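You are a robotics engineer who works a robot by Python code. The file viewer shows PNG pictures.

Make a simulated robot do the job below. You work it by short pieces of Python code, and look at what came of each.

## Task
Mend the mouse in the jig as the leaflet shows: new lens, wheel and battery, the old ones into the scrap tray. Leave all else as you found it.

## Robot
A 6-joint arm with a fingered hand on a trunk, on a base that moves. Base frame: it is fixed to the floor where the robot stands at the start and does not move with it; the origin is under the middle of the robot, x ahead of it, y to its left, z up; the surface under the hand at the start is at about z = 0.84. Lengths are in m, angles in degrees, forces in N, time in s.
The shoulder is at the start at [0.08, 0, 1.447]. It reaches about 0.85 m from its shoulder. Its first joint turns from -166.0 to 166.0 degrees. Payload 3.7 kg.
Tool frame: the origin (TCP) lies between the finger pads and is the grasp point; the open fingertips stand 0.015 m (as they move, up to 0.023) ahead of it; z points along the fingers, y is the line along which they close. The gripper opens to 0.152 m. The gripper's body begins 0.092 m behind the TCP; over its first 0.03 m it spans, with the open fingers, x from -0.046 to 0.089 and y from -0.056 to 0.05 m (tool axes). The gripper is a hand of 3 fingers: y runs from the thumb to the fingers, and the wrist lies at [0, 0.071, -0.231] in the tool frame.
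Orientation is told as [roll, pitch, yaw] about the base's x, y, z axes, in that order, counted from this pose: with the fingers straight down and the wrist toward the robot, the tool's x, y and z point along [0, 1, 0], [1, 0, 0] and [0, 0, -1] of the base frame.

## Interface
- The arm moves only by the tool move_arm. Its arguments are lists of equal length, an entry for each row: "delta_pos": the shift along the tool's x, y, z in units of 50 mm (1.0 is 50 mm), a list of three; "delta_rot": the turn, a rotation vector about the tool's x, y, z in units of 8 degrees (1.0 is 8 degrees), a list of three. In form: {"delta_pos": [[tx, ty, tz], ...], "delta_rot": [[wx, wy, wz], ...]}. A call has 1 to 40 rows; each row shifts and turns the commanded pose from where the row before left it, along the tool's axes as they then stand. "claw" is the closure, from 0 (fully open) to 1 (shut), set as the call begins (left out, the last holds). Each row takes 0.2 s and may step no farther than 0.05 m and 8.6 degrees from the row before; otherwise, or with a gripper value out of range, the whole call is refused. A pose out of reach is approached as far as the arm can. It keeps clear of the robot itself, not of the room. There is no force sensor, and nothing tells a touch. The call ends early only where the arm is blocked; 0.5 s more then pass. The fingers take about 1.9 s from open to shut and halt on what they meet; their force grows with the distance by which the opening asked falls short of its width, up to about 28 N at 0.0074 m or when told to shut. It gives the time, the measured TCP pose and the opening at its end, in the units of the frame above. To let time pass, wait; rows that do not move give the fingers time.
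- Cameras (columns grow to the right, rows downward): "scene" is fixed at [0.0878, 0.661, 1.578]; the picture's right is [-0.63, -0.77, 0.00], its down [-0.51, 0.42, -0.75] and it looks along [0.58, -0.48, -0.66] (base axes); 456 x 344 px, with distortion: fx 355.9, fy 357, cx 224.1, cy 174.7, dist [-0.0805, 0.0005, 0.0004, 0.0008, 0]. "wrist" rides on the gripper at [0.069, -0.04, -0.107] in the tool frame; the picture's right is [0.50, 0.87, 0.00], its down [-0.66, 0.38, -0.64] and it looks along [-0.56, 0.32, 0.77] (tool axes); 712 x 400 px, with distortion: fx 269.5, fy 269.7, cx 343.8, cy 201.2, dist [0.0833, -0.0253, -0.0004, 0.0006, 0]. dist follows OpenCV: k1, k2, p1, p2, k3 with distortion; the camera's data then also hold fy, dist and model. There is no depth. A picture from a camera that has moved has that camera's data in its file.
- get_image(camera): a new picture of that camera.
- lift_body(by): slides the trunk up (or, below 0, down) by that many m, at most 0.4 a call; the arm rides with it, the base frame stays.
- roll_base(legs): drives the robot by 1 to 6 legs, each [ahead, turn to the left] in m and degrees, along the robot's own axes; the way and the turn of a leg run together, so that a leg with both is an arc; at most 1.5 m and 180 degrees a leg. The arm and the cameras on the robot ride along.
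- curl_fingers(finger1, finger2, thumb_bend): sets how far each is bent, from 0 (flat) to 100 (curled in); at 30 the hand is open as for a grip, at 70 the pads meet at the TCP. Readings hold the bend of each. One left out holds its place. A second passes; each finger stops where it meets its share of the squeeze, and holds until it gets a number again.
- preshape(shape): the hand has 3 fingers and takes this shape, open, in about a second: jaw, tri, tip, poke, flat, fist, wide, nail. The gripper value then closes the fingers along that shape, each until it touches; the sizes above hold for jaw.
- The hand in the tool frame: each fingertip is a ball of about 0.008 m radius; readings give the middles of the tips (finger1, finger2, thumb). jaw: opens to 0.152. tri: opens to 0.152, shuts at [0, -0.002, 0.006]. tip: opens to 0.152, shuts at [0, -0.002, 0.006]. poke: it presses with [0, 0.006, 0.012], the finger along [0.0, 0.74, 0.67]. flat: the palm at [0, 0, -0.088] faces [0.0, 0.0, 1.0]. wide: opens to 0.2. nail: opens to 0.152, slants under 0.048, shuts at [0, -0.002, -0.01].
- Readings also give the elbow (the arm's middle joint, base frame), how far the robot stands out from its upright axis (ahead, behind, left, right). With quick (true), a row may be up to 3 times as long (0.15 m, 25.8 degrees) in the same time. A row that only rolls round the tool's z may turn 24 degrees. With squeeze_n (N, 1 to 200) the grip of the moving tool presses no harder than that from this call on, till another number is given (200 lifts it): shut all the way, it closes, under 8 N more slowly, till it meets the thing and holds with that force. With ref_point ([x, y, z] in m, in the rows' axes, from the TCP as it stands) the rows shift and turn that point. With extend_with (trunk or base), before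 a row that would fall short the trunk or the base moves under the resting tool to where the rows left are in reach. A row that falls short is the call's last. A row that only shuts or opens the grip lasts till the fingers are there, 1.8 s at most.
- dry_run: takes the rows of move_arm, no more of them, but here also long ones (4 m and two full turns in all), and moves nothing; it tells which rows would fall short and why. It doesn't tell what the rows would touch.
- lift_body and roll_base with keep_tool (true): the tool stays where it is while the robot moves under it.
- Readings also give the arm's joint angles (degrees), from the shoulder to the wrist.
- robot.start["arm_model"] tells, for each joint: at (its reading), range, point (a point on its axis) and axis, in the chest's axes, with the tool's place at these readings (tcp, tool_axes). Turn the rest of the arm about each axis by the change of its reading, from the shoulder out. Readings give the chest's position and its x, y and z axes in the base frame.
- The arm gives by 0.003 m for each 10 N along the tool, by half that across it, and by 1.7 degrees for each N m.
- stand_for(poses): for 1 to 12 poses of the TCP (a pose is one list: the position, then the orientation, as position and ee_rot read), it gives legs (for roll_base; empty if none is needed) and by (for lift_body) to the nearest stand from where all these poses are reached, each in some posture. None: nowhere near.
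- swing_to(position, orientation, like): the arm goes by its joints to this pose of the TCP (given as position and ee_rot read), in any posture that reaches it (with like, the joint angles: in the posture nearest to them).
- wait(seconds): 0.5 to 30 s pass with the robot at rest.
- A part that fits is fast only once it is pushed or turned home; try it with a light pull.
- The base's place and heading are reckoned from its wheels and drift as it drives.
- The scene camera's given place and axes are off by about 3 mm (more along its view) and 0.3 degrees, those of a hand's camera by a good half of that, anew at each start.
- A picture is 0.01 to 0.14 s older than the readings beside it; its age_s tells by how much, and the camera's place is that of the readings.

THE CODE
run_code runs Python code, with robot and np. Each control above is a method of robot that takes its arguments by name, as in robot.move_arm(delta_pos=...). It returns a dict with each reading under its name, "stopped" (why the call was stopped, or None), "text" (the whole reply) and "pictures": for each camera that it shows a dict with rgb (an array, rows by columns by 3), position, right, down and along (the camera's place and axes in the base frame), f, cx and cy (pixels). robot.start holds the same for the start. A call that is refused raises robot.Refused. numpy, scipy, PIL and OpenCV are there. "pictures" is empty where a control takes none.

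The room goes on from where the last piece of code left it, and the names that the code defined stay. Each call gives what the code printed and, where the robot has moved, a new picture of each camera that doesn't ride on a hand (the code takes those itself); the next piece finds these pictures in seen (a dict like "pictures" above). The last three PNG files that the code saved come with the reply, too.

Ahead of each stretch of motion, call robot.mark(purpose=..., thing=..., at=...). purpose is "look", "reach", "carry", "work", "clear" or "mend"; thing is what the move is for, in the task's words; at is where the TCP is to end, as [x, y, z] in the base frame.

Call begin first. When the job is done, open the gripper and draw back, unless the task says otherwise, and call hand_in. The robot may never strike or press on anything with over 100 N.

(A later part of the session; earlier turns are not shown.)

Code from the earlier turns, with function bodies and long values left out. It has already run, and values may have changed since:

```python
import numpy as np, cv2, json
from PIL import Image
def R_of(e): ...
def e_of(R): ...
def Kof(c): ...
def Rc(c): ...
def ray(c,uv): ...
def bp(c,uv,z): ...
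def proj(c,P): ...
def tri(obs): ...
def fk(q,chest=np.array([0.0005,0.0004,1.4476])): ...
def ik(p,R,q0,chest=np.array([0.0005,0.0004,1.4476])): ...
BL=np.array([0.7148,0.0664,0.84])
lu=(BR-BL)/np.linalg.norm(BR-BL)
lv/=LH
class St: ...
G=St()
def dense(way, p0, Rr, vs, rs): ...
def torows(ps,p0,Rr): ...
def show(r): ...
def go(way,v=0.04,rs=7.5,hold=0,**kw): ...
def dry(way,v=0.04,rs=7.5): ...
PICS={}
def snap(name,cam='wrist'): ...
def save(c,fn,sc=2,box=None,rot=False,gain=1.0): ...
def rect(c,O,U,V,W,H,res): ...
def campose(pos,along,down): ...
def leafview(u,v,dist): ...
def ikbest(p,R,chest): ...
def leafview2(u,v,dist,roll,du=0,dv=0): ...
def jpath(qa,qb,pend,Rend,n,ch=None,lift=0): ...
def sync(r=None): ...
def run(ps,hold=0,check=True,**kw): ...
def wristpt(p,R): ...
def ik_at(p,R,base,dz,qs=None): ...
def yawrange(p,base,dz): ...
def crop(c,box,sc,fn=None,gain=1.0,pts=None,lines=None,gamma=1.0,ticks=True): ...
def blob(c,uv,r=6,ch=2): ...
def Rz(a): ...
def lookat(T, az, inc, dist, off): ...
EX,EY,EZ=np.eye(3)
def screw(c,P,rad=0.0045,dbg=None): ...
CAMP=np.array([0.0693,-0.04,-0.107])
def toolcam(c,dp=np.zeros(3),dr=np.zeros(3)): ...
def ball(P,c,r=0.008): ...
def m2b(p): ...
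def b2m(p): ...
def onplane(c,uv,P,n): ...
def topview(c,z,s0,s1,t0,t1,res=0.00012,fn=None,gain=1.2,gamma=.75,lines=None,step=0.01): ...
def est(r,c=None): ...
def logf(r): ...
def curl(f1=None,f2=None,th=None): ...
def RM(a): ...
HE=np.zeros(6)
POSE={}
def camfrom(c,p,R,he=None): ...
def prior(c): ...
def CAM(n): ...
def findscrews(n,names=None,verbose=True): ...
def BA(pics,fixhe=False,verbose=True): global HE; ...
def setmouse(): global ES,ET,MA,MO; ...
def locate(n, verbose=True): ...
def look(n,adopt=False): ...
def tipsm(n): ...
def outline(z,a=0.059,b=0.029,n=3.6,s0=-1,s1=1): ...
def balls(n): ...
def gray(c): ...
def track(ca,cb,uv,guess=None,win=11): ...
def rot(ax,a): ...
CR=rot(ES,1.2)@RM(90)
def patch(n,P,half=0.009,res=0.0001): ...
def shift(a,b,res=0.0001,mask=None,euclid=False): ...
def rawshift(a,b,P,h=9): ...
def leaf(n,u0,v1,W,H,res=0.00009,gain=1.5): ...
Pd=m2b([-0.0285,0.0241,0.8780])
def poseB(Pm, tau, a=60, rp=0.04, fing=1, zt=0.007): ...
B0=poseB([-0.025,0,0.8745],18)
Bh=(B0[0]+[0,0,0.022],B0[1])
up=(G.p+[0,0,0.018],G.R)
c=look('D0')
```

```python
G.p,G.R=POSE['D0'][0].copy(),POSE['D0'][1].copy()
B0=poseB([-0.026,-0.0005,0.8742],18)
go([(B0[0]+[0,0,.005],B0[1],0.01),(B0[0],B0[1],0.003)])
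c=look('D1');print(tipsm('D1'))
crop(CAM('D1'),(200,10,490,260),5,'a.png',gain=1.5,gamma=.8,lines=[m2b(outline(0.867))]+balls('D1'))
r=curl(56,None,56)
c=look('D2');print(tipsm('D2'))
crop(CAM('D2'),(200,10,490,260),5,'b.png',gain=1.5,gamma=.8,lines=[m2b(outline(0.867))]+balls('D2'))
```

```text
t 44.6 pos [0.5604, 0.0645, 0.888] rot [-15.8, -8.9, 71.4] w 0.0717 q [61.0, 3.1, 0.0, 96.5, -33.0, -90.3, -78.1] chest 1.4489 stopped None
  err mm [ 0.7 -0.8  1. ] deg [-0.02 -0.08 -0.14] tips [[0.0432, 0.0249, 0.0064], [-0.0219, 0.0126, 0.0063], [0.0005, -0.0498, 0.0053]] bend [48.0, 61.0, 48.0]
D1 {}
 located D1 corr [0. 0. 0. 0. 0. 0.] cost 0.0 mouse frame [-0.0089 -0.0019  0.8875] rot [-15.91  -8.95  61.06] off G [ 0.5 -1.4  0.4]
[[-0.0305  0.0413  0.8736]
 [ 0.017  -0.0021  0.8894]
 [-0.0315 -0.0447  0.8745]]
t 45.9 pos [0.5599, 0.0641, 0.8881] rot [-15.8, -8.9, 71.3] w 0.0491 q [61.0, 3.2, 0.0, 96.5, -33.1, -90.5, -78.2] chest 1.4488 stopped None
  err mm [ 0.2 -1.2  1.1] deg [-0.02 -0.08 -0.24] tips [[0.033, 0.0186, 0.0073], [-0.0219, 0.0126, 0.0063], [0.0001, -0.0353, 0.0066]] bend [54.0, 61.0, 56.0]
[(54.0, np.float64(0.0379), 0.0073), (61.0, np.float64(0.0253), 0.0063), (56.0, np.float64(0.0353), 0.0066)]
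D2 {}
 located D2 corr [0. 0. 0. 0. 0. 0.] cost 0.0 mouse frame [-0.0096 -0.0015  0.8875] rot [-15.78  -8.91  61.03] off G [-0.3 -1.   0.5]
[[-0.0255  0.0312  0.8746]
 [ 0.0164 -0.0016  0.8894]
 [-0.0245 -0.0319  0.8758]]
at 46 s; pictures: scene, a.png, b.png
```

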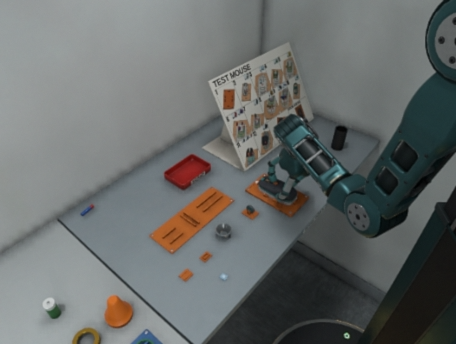

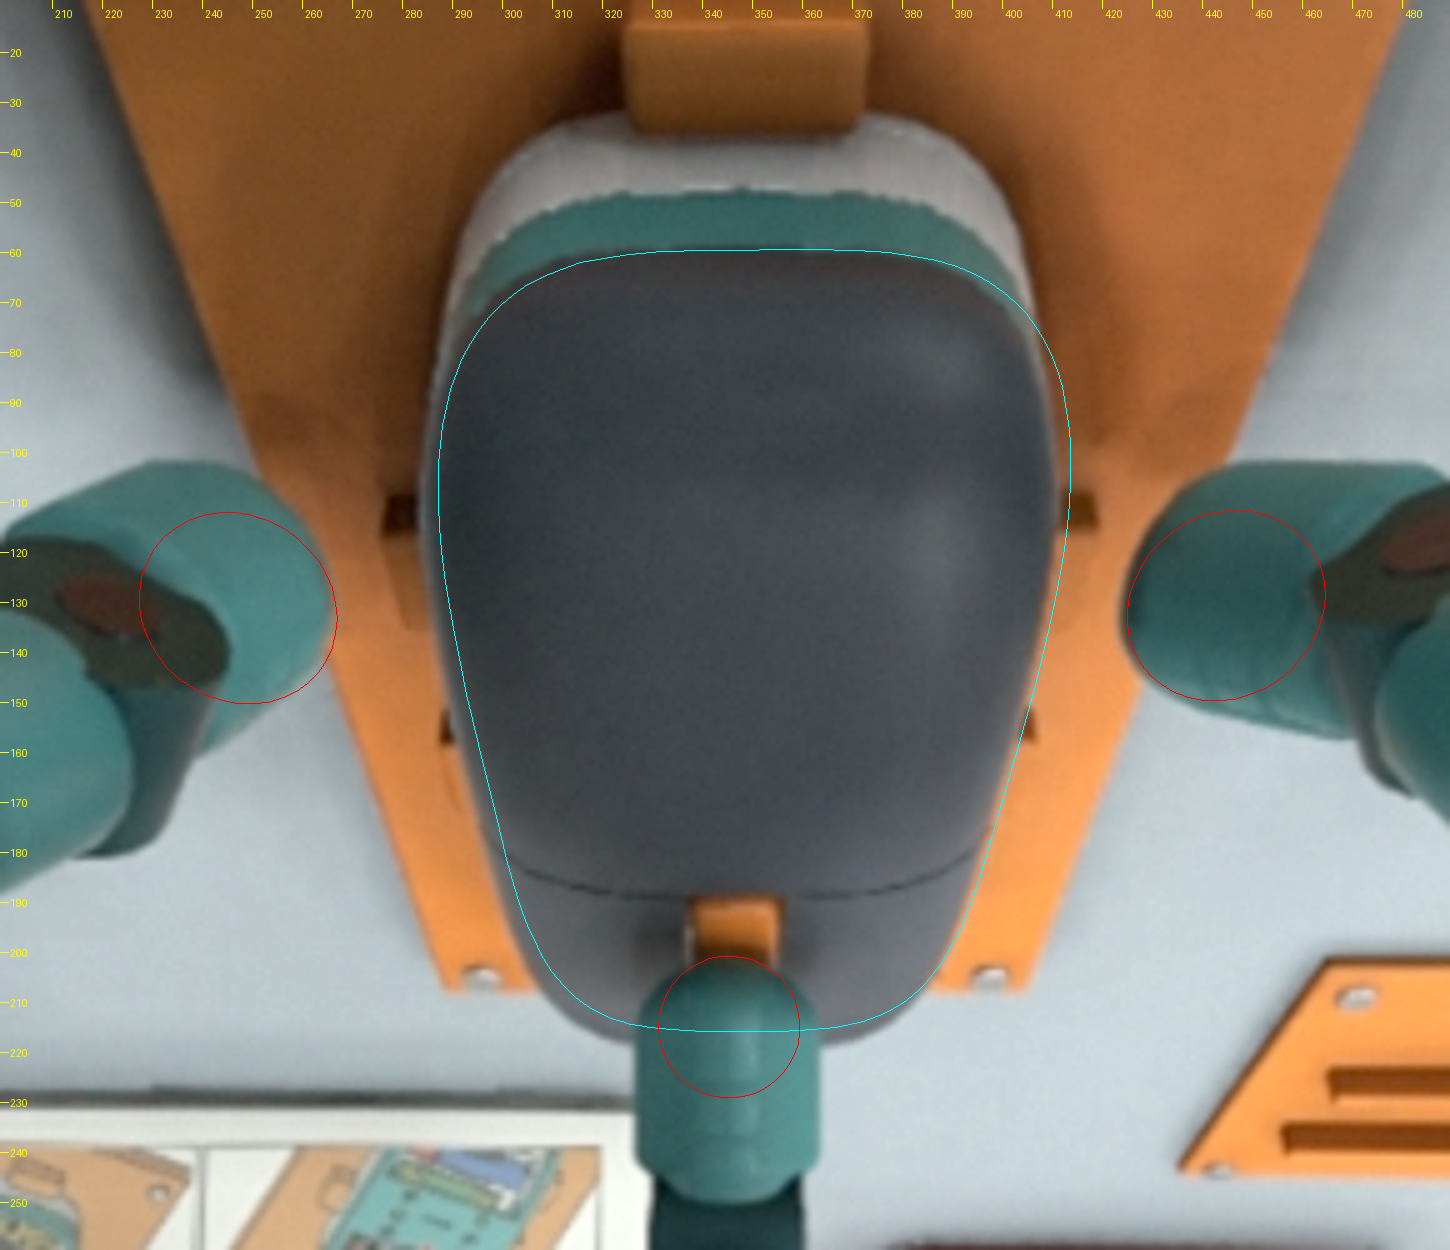

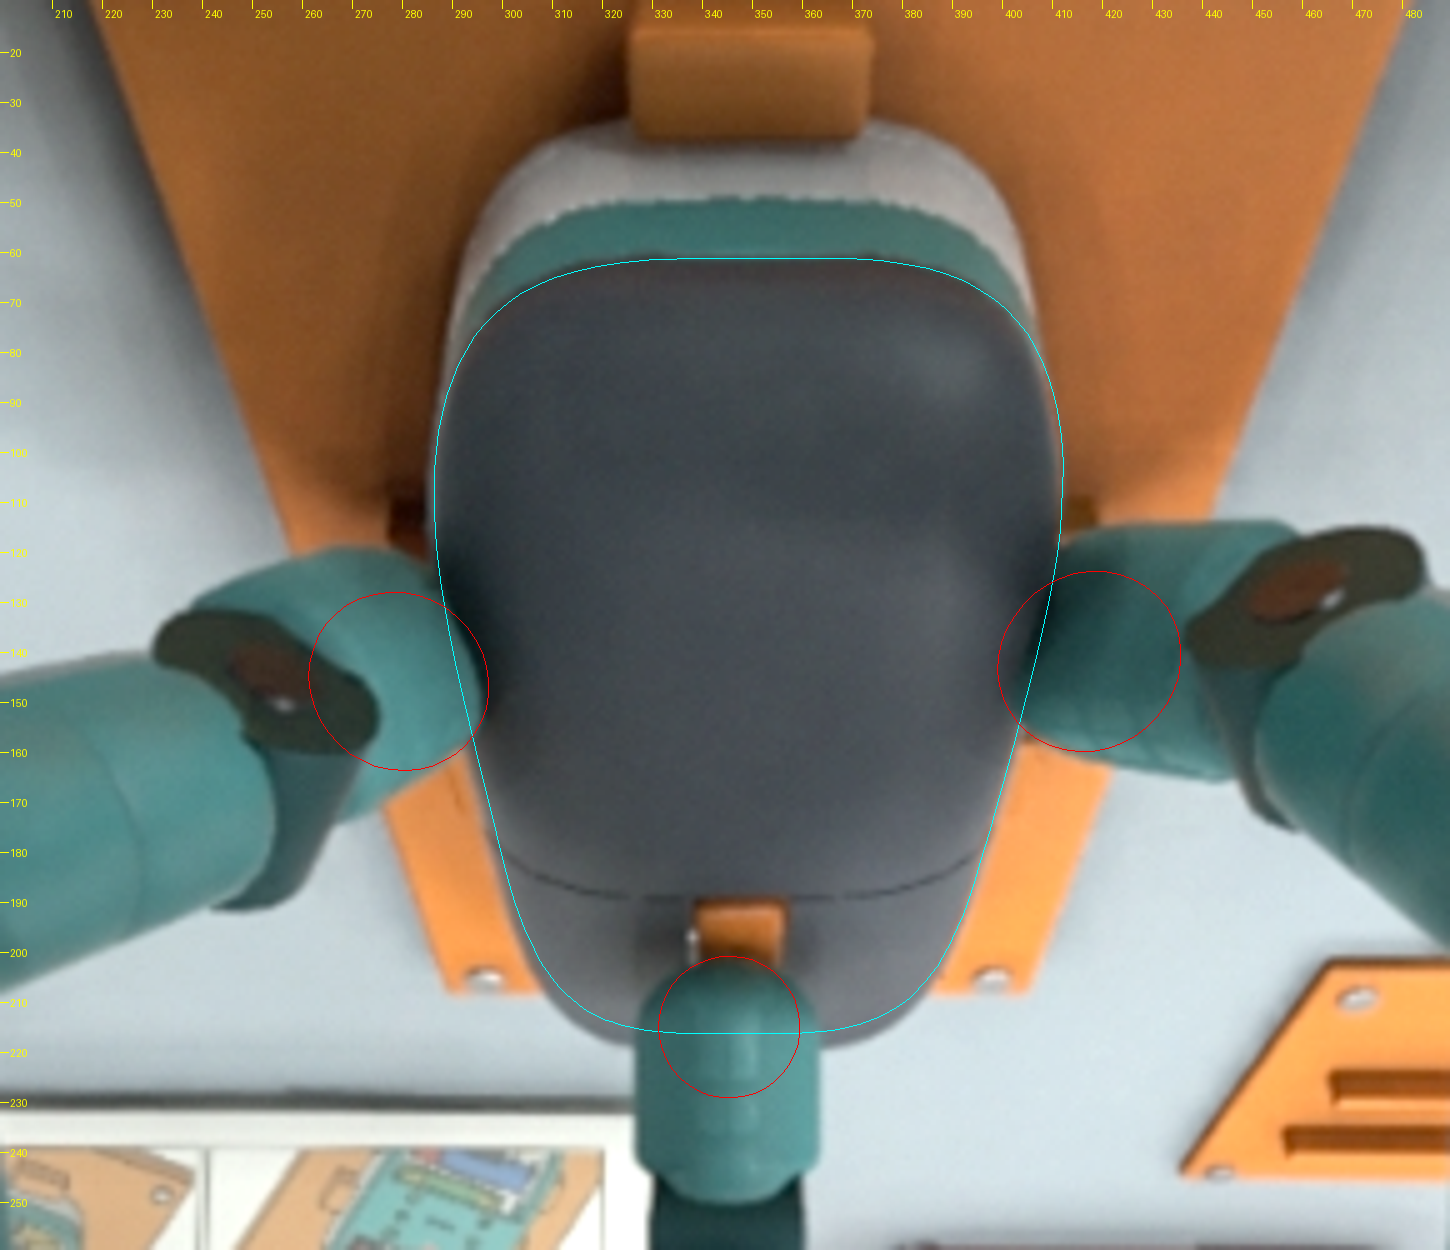

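```python
B1=poseB([-0.026,-0.0005,0.8765],11)
robot.mark(purpose='work',thing='mouse cover',at=B1[0].tolist())
r=go([B1],rs=2);logf(r)
c=look('D3');print(tipsm('D3'))
crop(CAM('D3'),(200,10,490,260),5,'a.png',gain=1.5,gamma=.8,lines=[m2b(outline(0.867))]+balls('D3'))
```

```text
t 46.9 pos [0.5627, 0.0654, 0.8907] rot [-10.4, -5.5, 70.6] w 0.0444 q [59.2, 7.7, 0.0, 91.8, -35.9, -96.1, -80.4] chest 1.4482 stopped None
  err mm [ 1.6 -0.2  3.5] deg [-0.25 -0.8  -0.24] tips [[0.0323, 0.0172, 0.0056], [-0.0205, 0.0119, 0.0059], [0.0005, -0.032, 0.0059]] bend [55.0, 61.0, 57.0]
[(55.0, np.float64(0.0366), 0.0056), (61.0, np.float64(0.0237), 0.0059), (57.0, np.float64(0.032), 0.0059)]
D3 {}
 located D3 corr [0. 0. 0. 0. 0. 0.] cost 0.0 mouse frame [-0.0068 -0.0021  0.8907] rot [-10.35  -5.52  60.32] off G [ 1.1 -1.4  3.5]
[[-0.0246  0.029   0.8811]
 [ 0.0176 -0.0021  0.8897]
 [-0.0218 -0.0296  0.8817]]
at 47 s; pictures: scene, a.png
```

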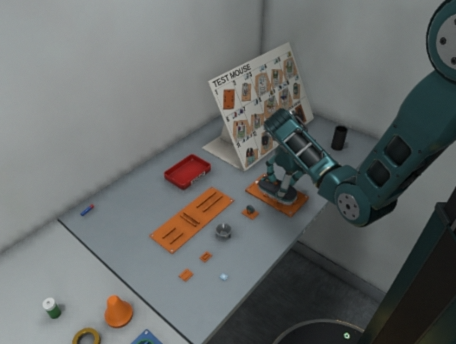

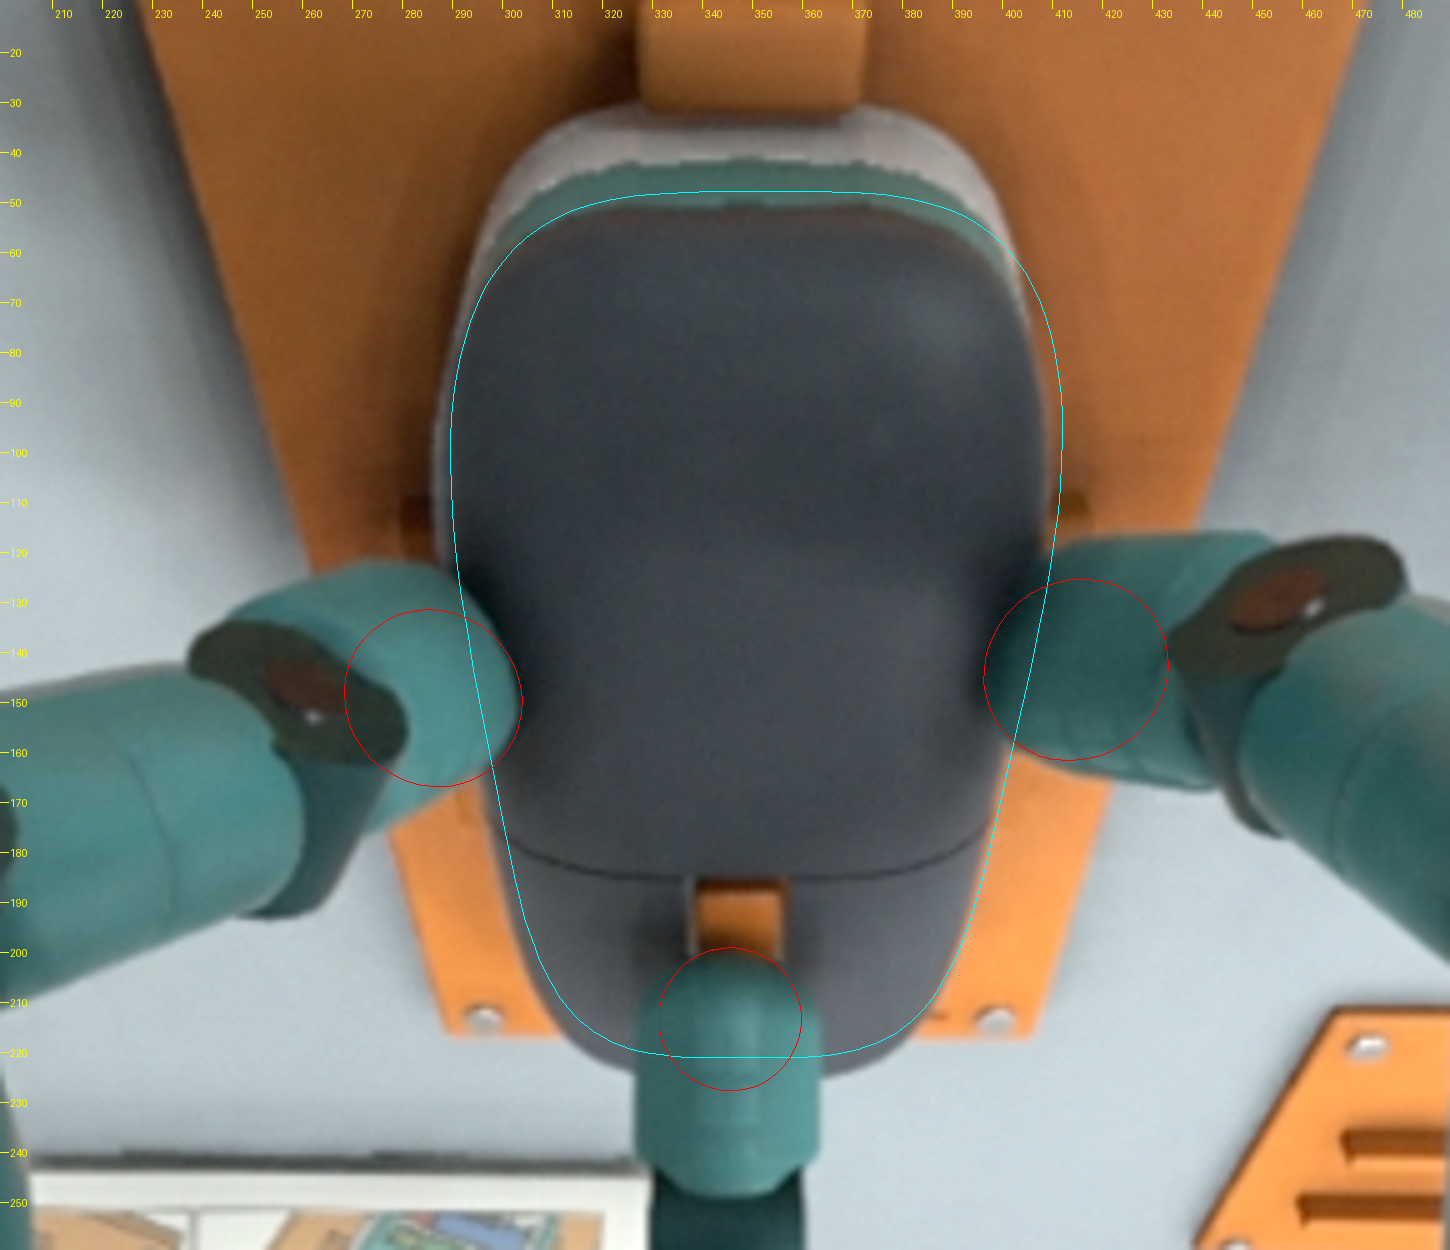

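```python
def fingerpt(n,uv,f,lat):
    T=toolcam(PICS[n],HE[:3],HE[3:]);u=[np.array([.866,.5,0]),np.array([-.866,.5,0]),np.array([0,-1.,0])][f];nn=np.cross(EZ,u)
    if nn@CAMP<0:nn=-nn
    P=onplane(T,[uv],nn*lat,nn)[0];t=PICS[n]['tips'][f];return np.round([P@u*1e3,P[2]*1e3],1),np.round([t@u*1e3,t[2]*1e3],1)
for n,f,cap,mid in [('M3',0,(558,92),(587.6,165)),('M3',2,(133.3,91),(109,161)),('C1',0,(454.5,129),(529,169.5)),('C4',0,(424,142.5),(497,175)),('C10',0,(402,151),None),('C10',2,(202.5,122),None),('D1',2,(221.5,130.5),(117,161)),('D2',0,(459,127),None),('D2',2,(254.5,145),None),('C4',2,(171,108.5),(87,160))]:
    print(n,f,'distal',*fingerpt(n,cap,f,0.0095),'middle',fingerpt(n,mid,f,0.0125)[0] if mid else None)
sc=snap('S7','scene');crop(sc,(235,130,330,220),12,'a.png',gain=1.5)
Image.fromarray(np.hstack([topview(CAM(n),.8474,-.085,.085,-.05,.05,.00018,gain=1.5) for n in ['D0','D2','D3']])).save('b.png')
```

```text
M3 0 distal [ 80.6 -17.3] [84.   6.1] middle [ 68.1 -52.8]
M3 2 distal [ 81.4 -17.3] [84.1  6.2] middle [ 68.8 -51.6]
C1 0 distal [ 51.6 -10.9] [36.9  6.6] middle [ 59.2 -47.7]
C4 0 distal [ 40.3 -10.2] [24.9  5.6] middle [ 52.8 -45.3]
C10 0 distal [31.5 -8.9] [14.   6.5] middle None
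C10 2 distal [ 61.8 -16.7] [59.1  6.8] middle None
D1 2 distal [ 55.7 -16.5] [49.8  5.3] middle [ 67.8 -50.8]
D2 0 distal [ 53.2 -11. ] [37.9  7.3] middle None
D2 2 distal [ 44.3 -15.9] [35.3  6.6] middle None
C4 2 distal [ 71.1 -17.3] [72.9  5.7] middle [ 71.6 -53.6]
at 47 s; pictures: a.png, b.png
```

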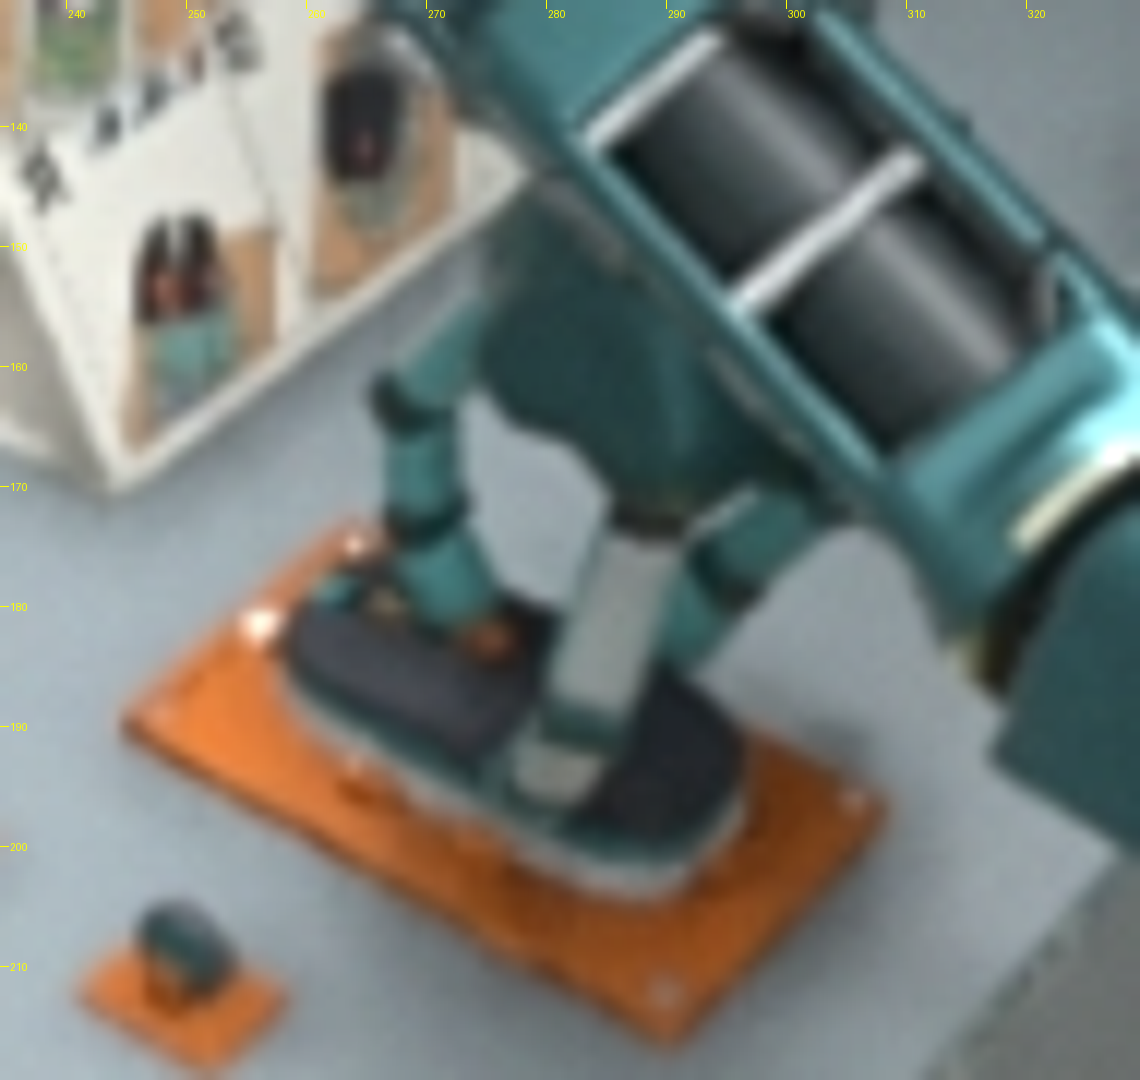

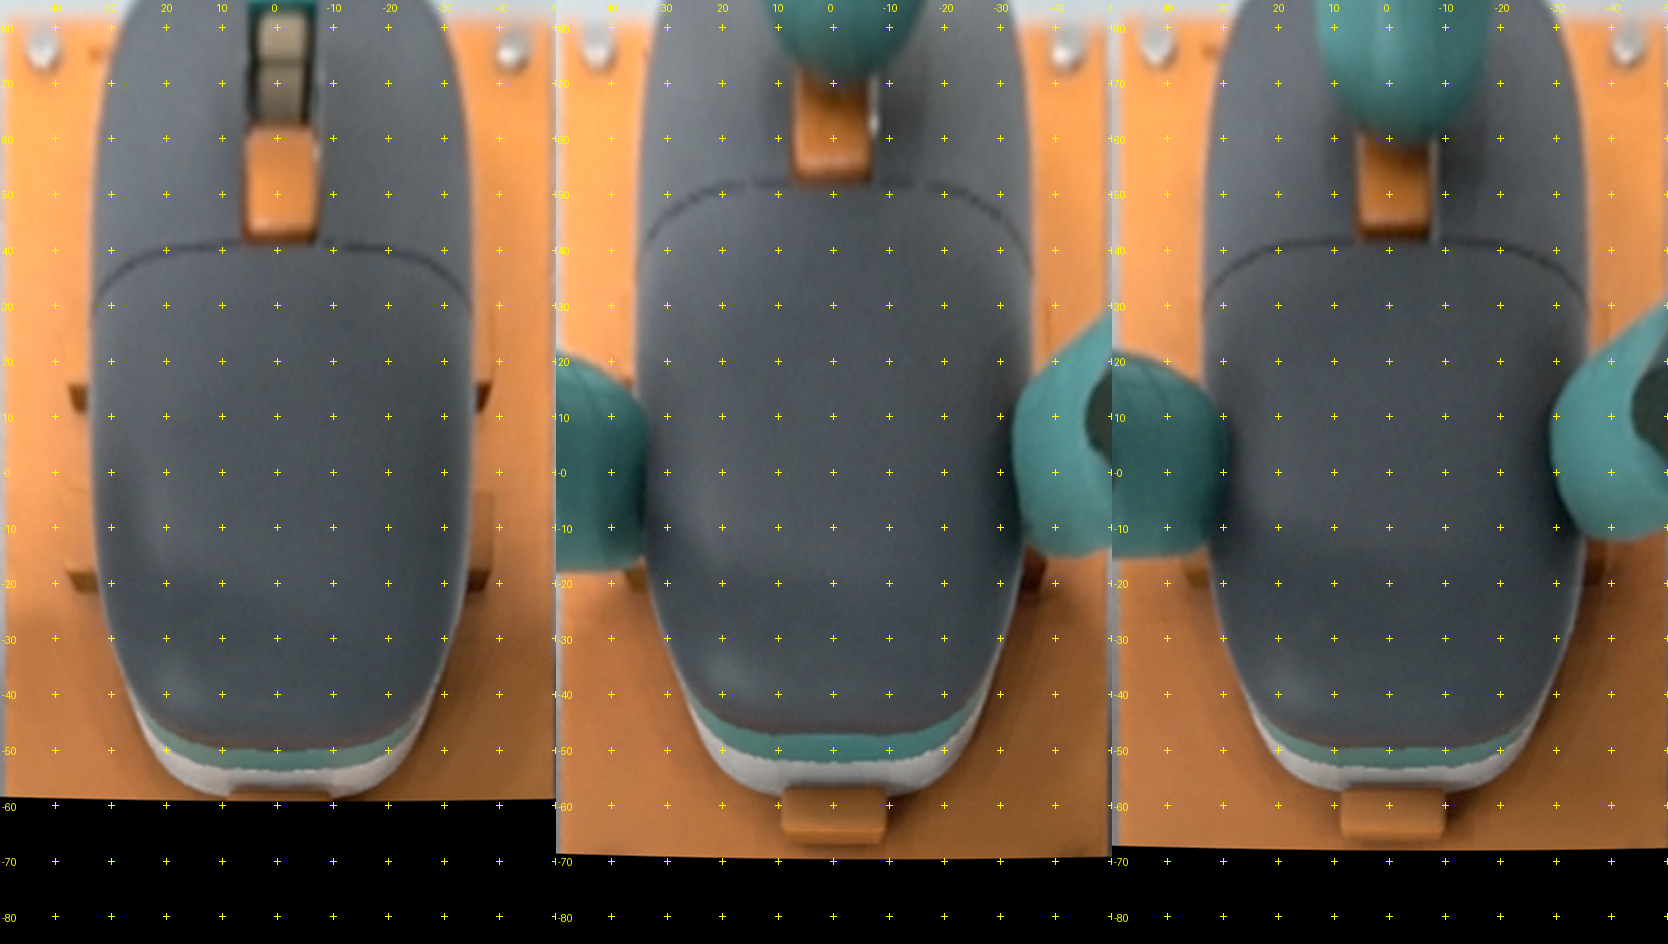

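```python
ims=[topview(CAM(n),.843,0.05,0.17,0.09,0.38,.0003,gain=1.2,gamma=1) for n in ['M2','C0']]
Image.fromarray(np.vstack(ims)).resize((1450,1200)).save('a.png')
ims=[topview(CAM(n),.843,-0.08,0.04,0.26,0.40,.00017,gain=1.1,gamma=1) for n in ['C9','C5']]
Image.fromarray(np.hstack(ims)).save('b.png')
crop(PICS['C9'],(550,250,705,350),10,'c.png')
```

```text
at 47 s; pictures: a.png, b.png, c.png
```

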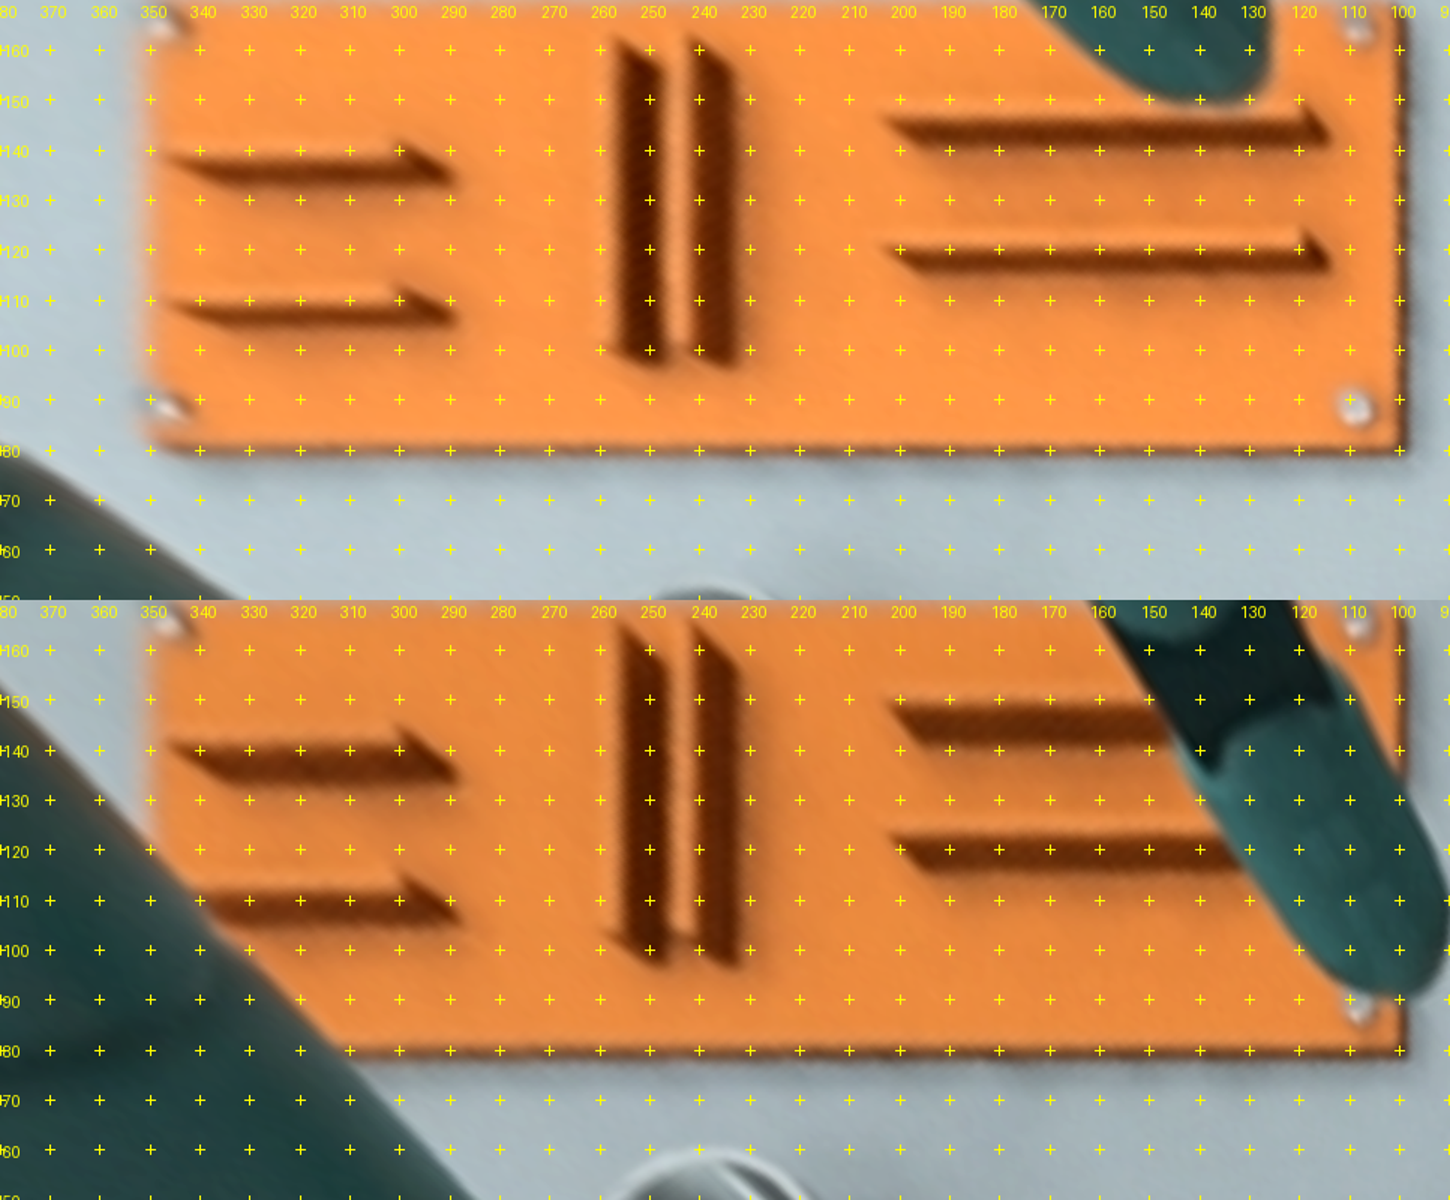

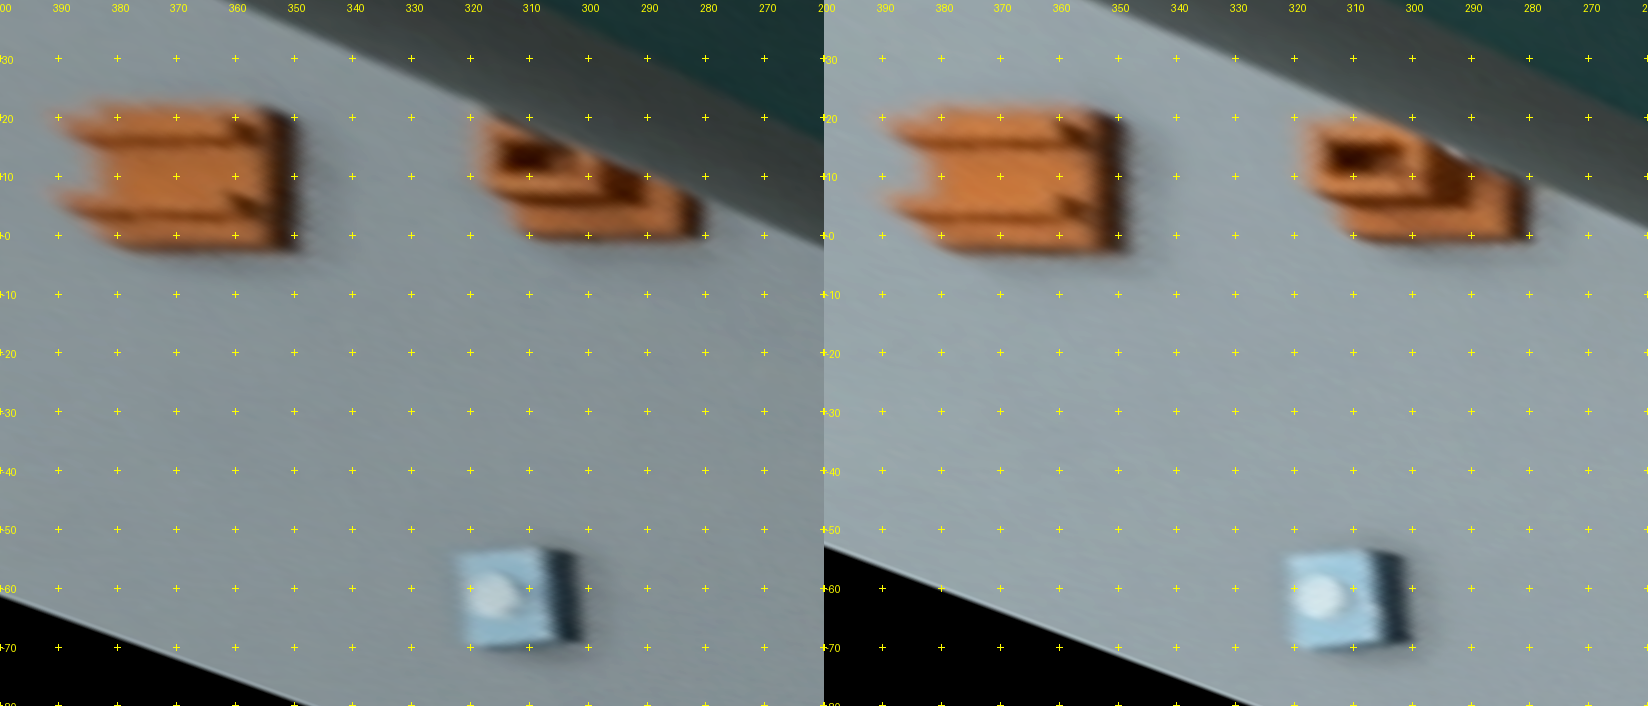

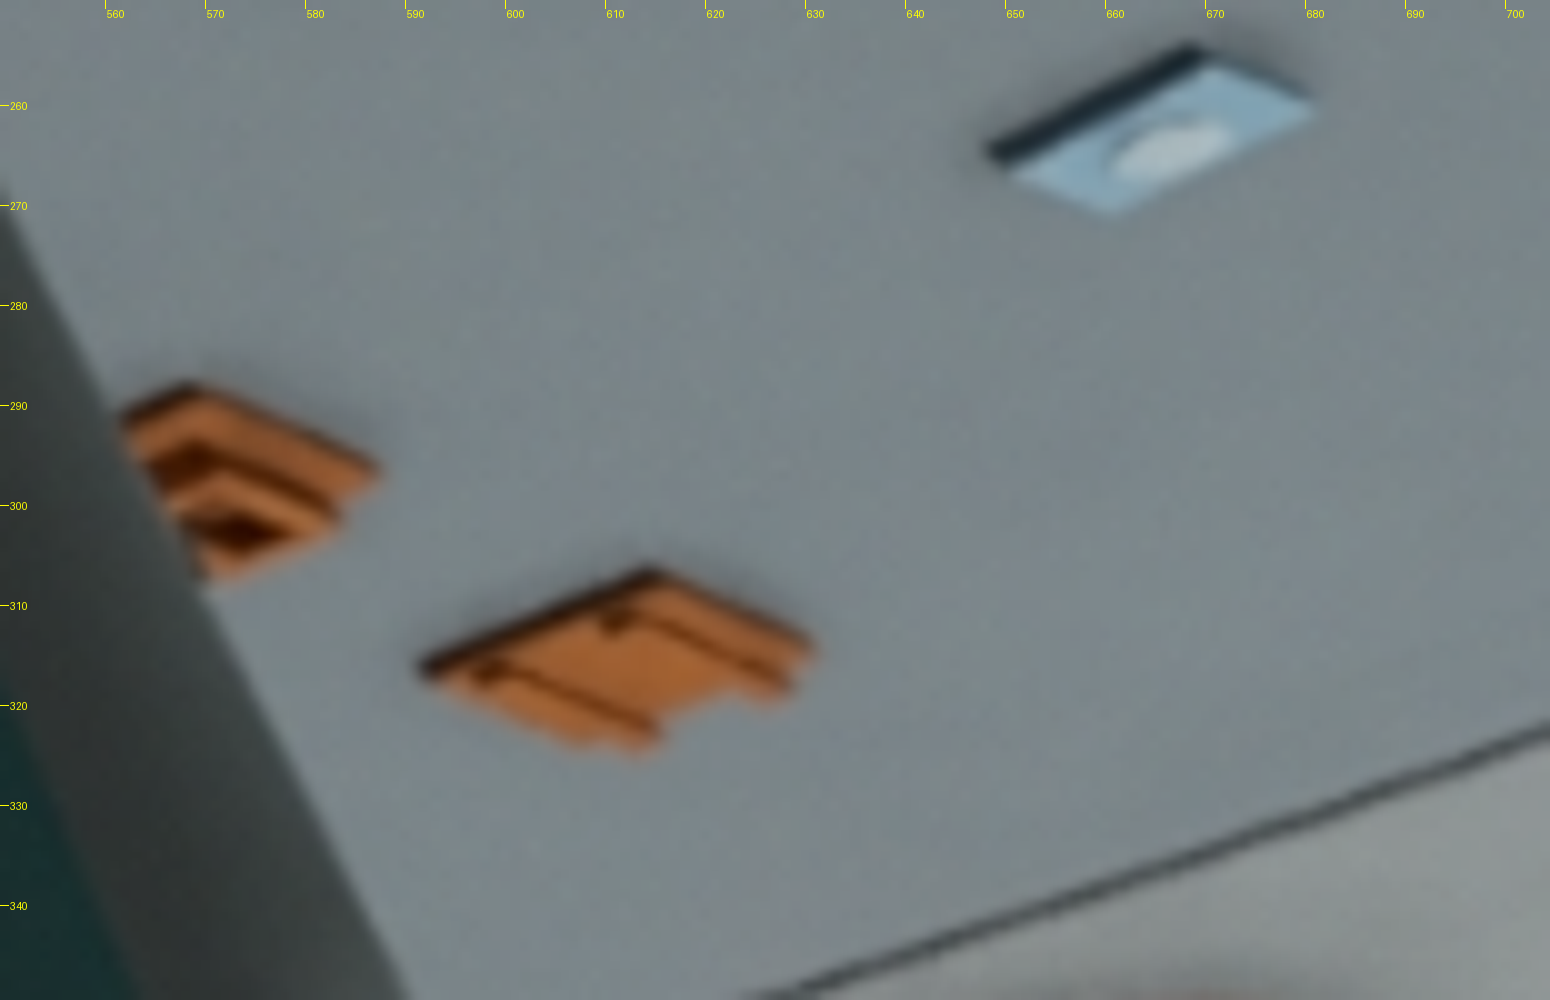

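```python
U=[np.array([np.sqrt(3)/2,.5,0]),np.array([-np.sqrt(3)/2,.5,0]),np.array([0,-1.,0])]
def poseF(Pf,tau,r2,a=60,fing=1,zt=0.0063):
    R0_=RM(a);f=R0_@U[fing];R=rot(np.cross(f,EZ),tau)@R0_
    return m2b(Pf)-R@(r2*U[fing]+[0,0,zt]),R
robot.mark(purpose='mend',thing='mouse cover',at=poseF([0.017,0.0,0.8850],24,0.0253)[0].tolist())
curl(48,None,48)
go([poseF([0.017,0.0003,0.8895],16,0.0253),poseF([0.017,0.0003,0.8890],25,0.0253),poseF([0.017,0.0003,0.8845],25,0.0253)+(0.0025,)],rs=5,squeeze_n=28)
c=look('D4');print(tipsm('D4'))
crop(CAM('D4'),(200,10,490,260),5,'a.png',gain=1.5,gamma=.8,lines=[m2b(outline(0.867))]+balls('D4'))
```

```text
t 47.8 pos [0.5632, 0.0655, 0.8902] rot [-10.2, -5.5, 70.7] w 0.0701 q [59.2, 7.8, 0.0, 91.7, -35.8, -95.9, -80.4] chest 1.4481 stopped None
  err mm [ 2.1 -0.1  3. ] deg [-0.19 -0.61 -0.12] tips [[0.043, 0.025, 0.0059], [-0.0216, 0.0123, 0.0052], [0.0001, -0.0481, 0.0076]] bend [48.0, 62.0, 50.0]
[(48.0, np.float64(0.0497), 0.0059), (62.0, np.float64(0.0249), 0.0052), (50.0, np.float64(0.0481), 0.0076)]
t 49.4 pos [0.5605, 0.0647, 0.8817] rot [-22.7, -12.1, 72.7] w 0.0696 q [62.6, -1.3, 0.0, 99.0, -30.7, -82.0, -74.6] chest 1.4482 stopped None
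  err mm [ 0.4 -1.5  2.2] deg [-0.3  -0.63 -0.12] tips [[0.043, 0.025, 0.0059], [-0.022, 0.0116, 0.0052], [0.0001, -0.0481, 0.0076]] bend [48.0, 62.0, 50.0]
D4 {}
 located D4 corr [0. 0. 0. 0. 0. 0.] cost 0.0 mouse frame [-0.0085 -0.0019  0.8827] rot [-22.76 -12.07  62.51] off G [ 0.4 -2.1  3.2]
[[-0.0283  0.0412  0.8663]
 [ 0.0161 -0.0028  0.8888]
 [-0.027  -0.0436  0.8657]]
at 49 s; pictures: scene, a.png
```

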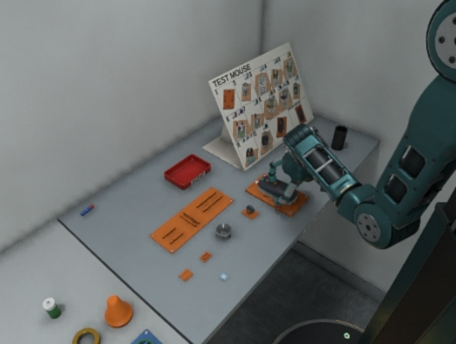

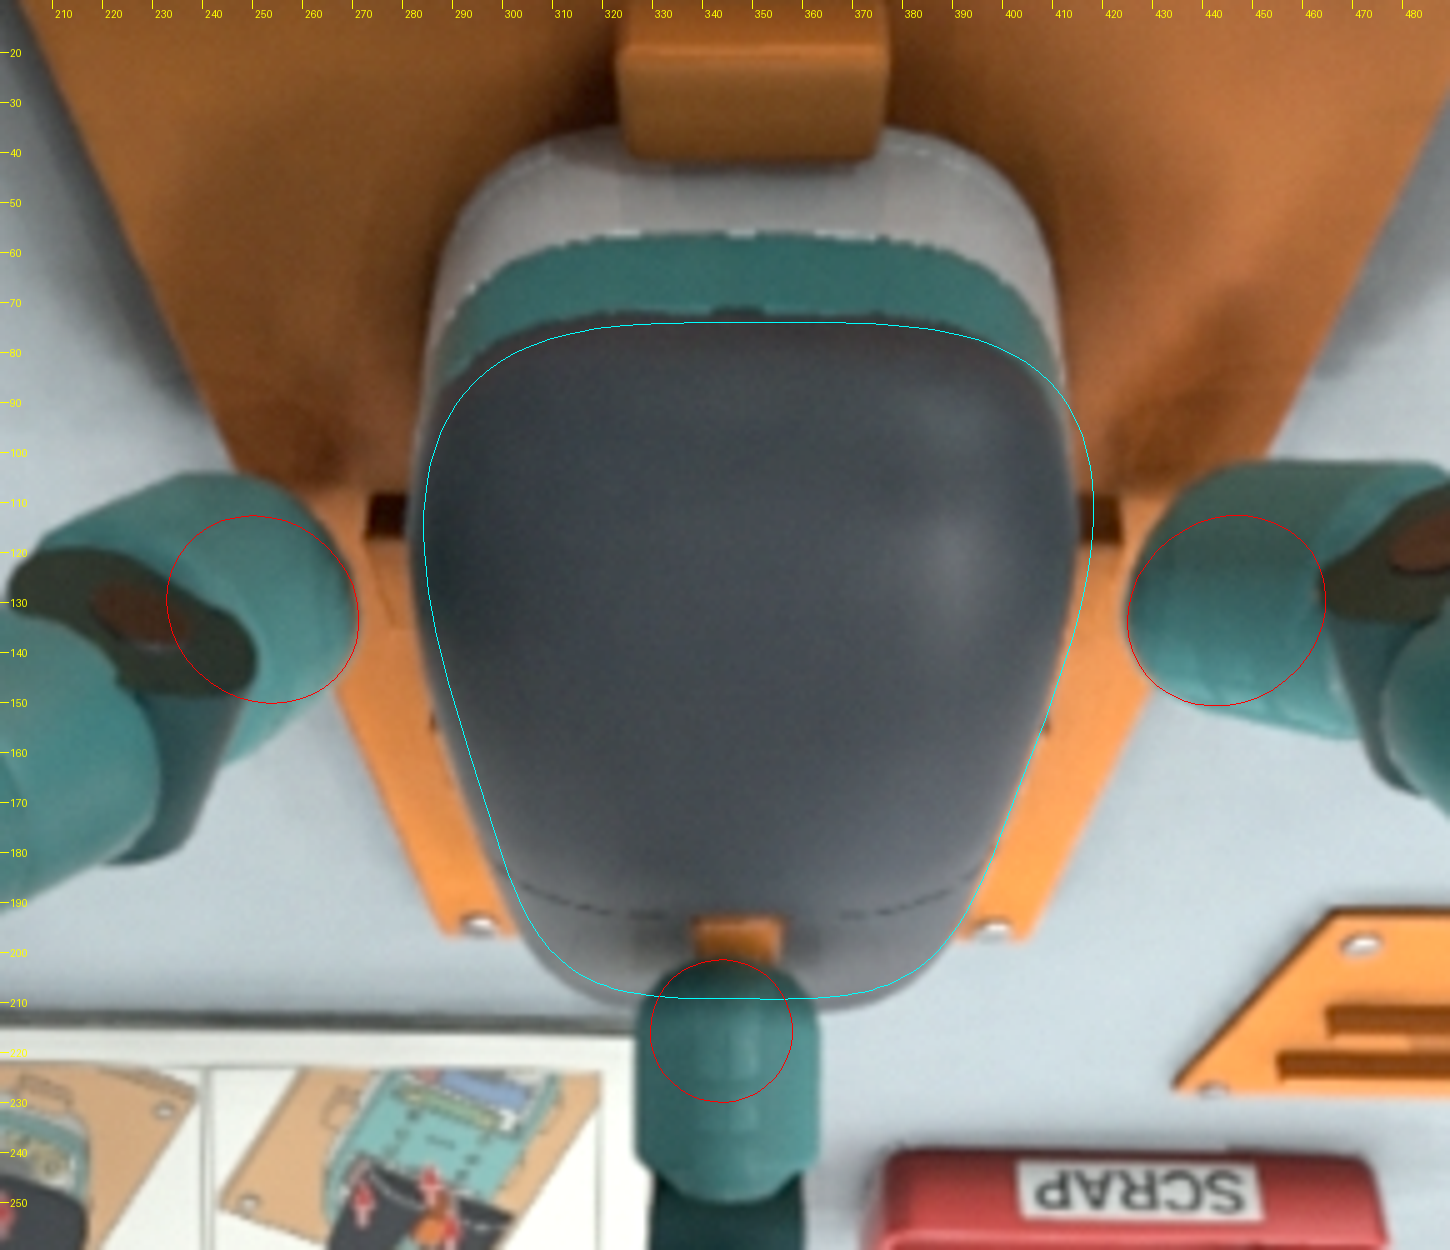

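```python
go([poseF([0.017,0.0003,0.8840],22.5,0.0253)],rs=5)
r=curl(58.5,None,56.3)
c=look('D5');print(tipsm('D5'))
crop(CAM('D5'),(200,10,490,260),5,'a.png',gain=1.5,gamma=.8,lines=[m2b(outline(0.867))]+balls('D5'))
```

```text
t 50.0 pos [0.5612, 0.0657, 0.8846] rot [-20.9, -11.2, 72.4] w 0.0696 q [62.1, -0.1, 0.0, 98.3, -31.4, -84.2, -75.4] chest 1.4481 stopped None
  err mm [ 1.3 -0.5  4.5] deg [-0.19 -1.14 -0.05] tips [[0.043, 0.025, 0.0059], [-0.021, 0.0125, 0.005], [0.0001, -0.0481, 0.0076]] bend [48.0, 62.0, 50.0]
t 51.1 pos [0.5604, 0.0656, 0.8846] rot [-20.7, -11.3, 72.4] w 0.0521 q [62.3, 0.1, 0.0, 98.2, -31.2, -84.5, -75.8] chest 1.4481 stopped None
  err mm [ 0.5 -0.6  4.5] deg [-0.03 -0.98 -0.01] tips [[0.0361, 0.0209, 0.0085], [-0.0213, 0.0129, 0.005], [0.0, -0.0361, 0.0057]] bend [52.0, 61.0, 55.0]
[(52.0, np.float64(0.0417), 0.0085), (61.0, np.float64(0.0249), 0.005), (55.0, np.float64(0.0361), 0.0057)]
D5 {}
 located D5 corr [0. 0. 0. 0. 0. 0.] cost 0.0 mouse frame [-0.0086 -0.0016  0.8846] rot [-20.69 -11.25  62.07] off G [ 0.5 -1.8  4.4]
[[-0.0243  0.0345  0.8683]
 [ 0.0162 -0.0011  0.8899]
 [-0.0229 -0.0329  0.8723]]
at 51 s; pictures: scene, a.png
```

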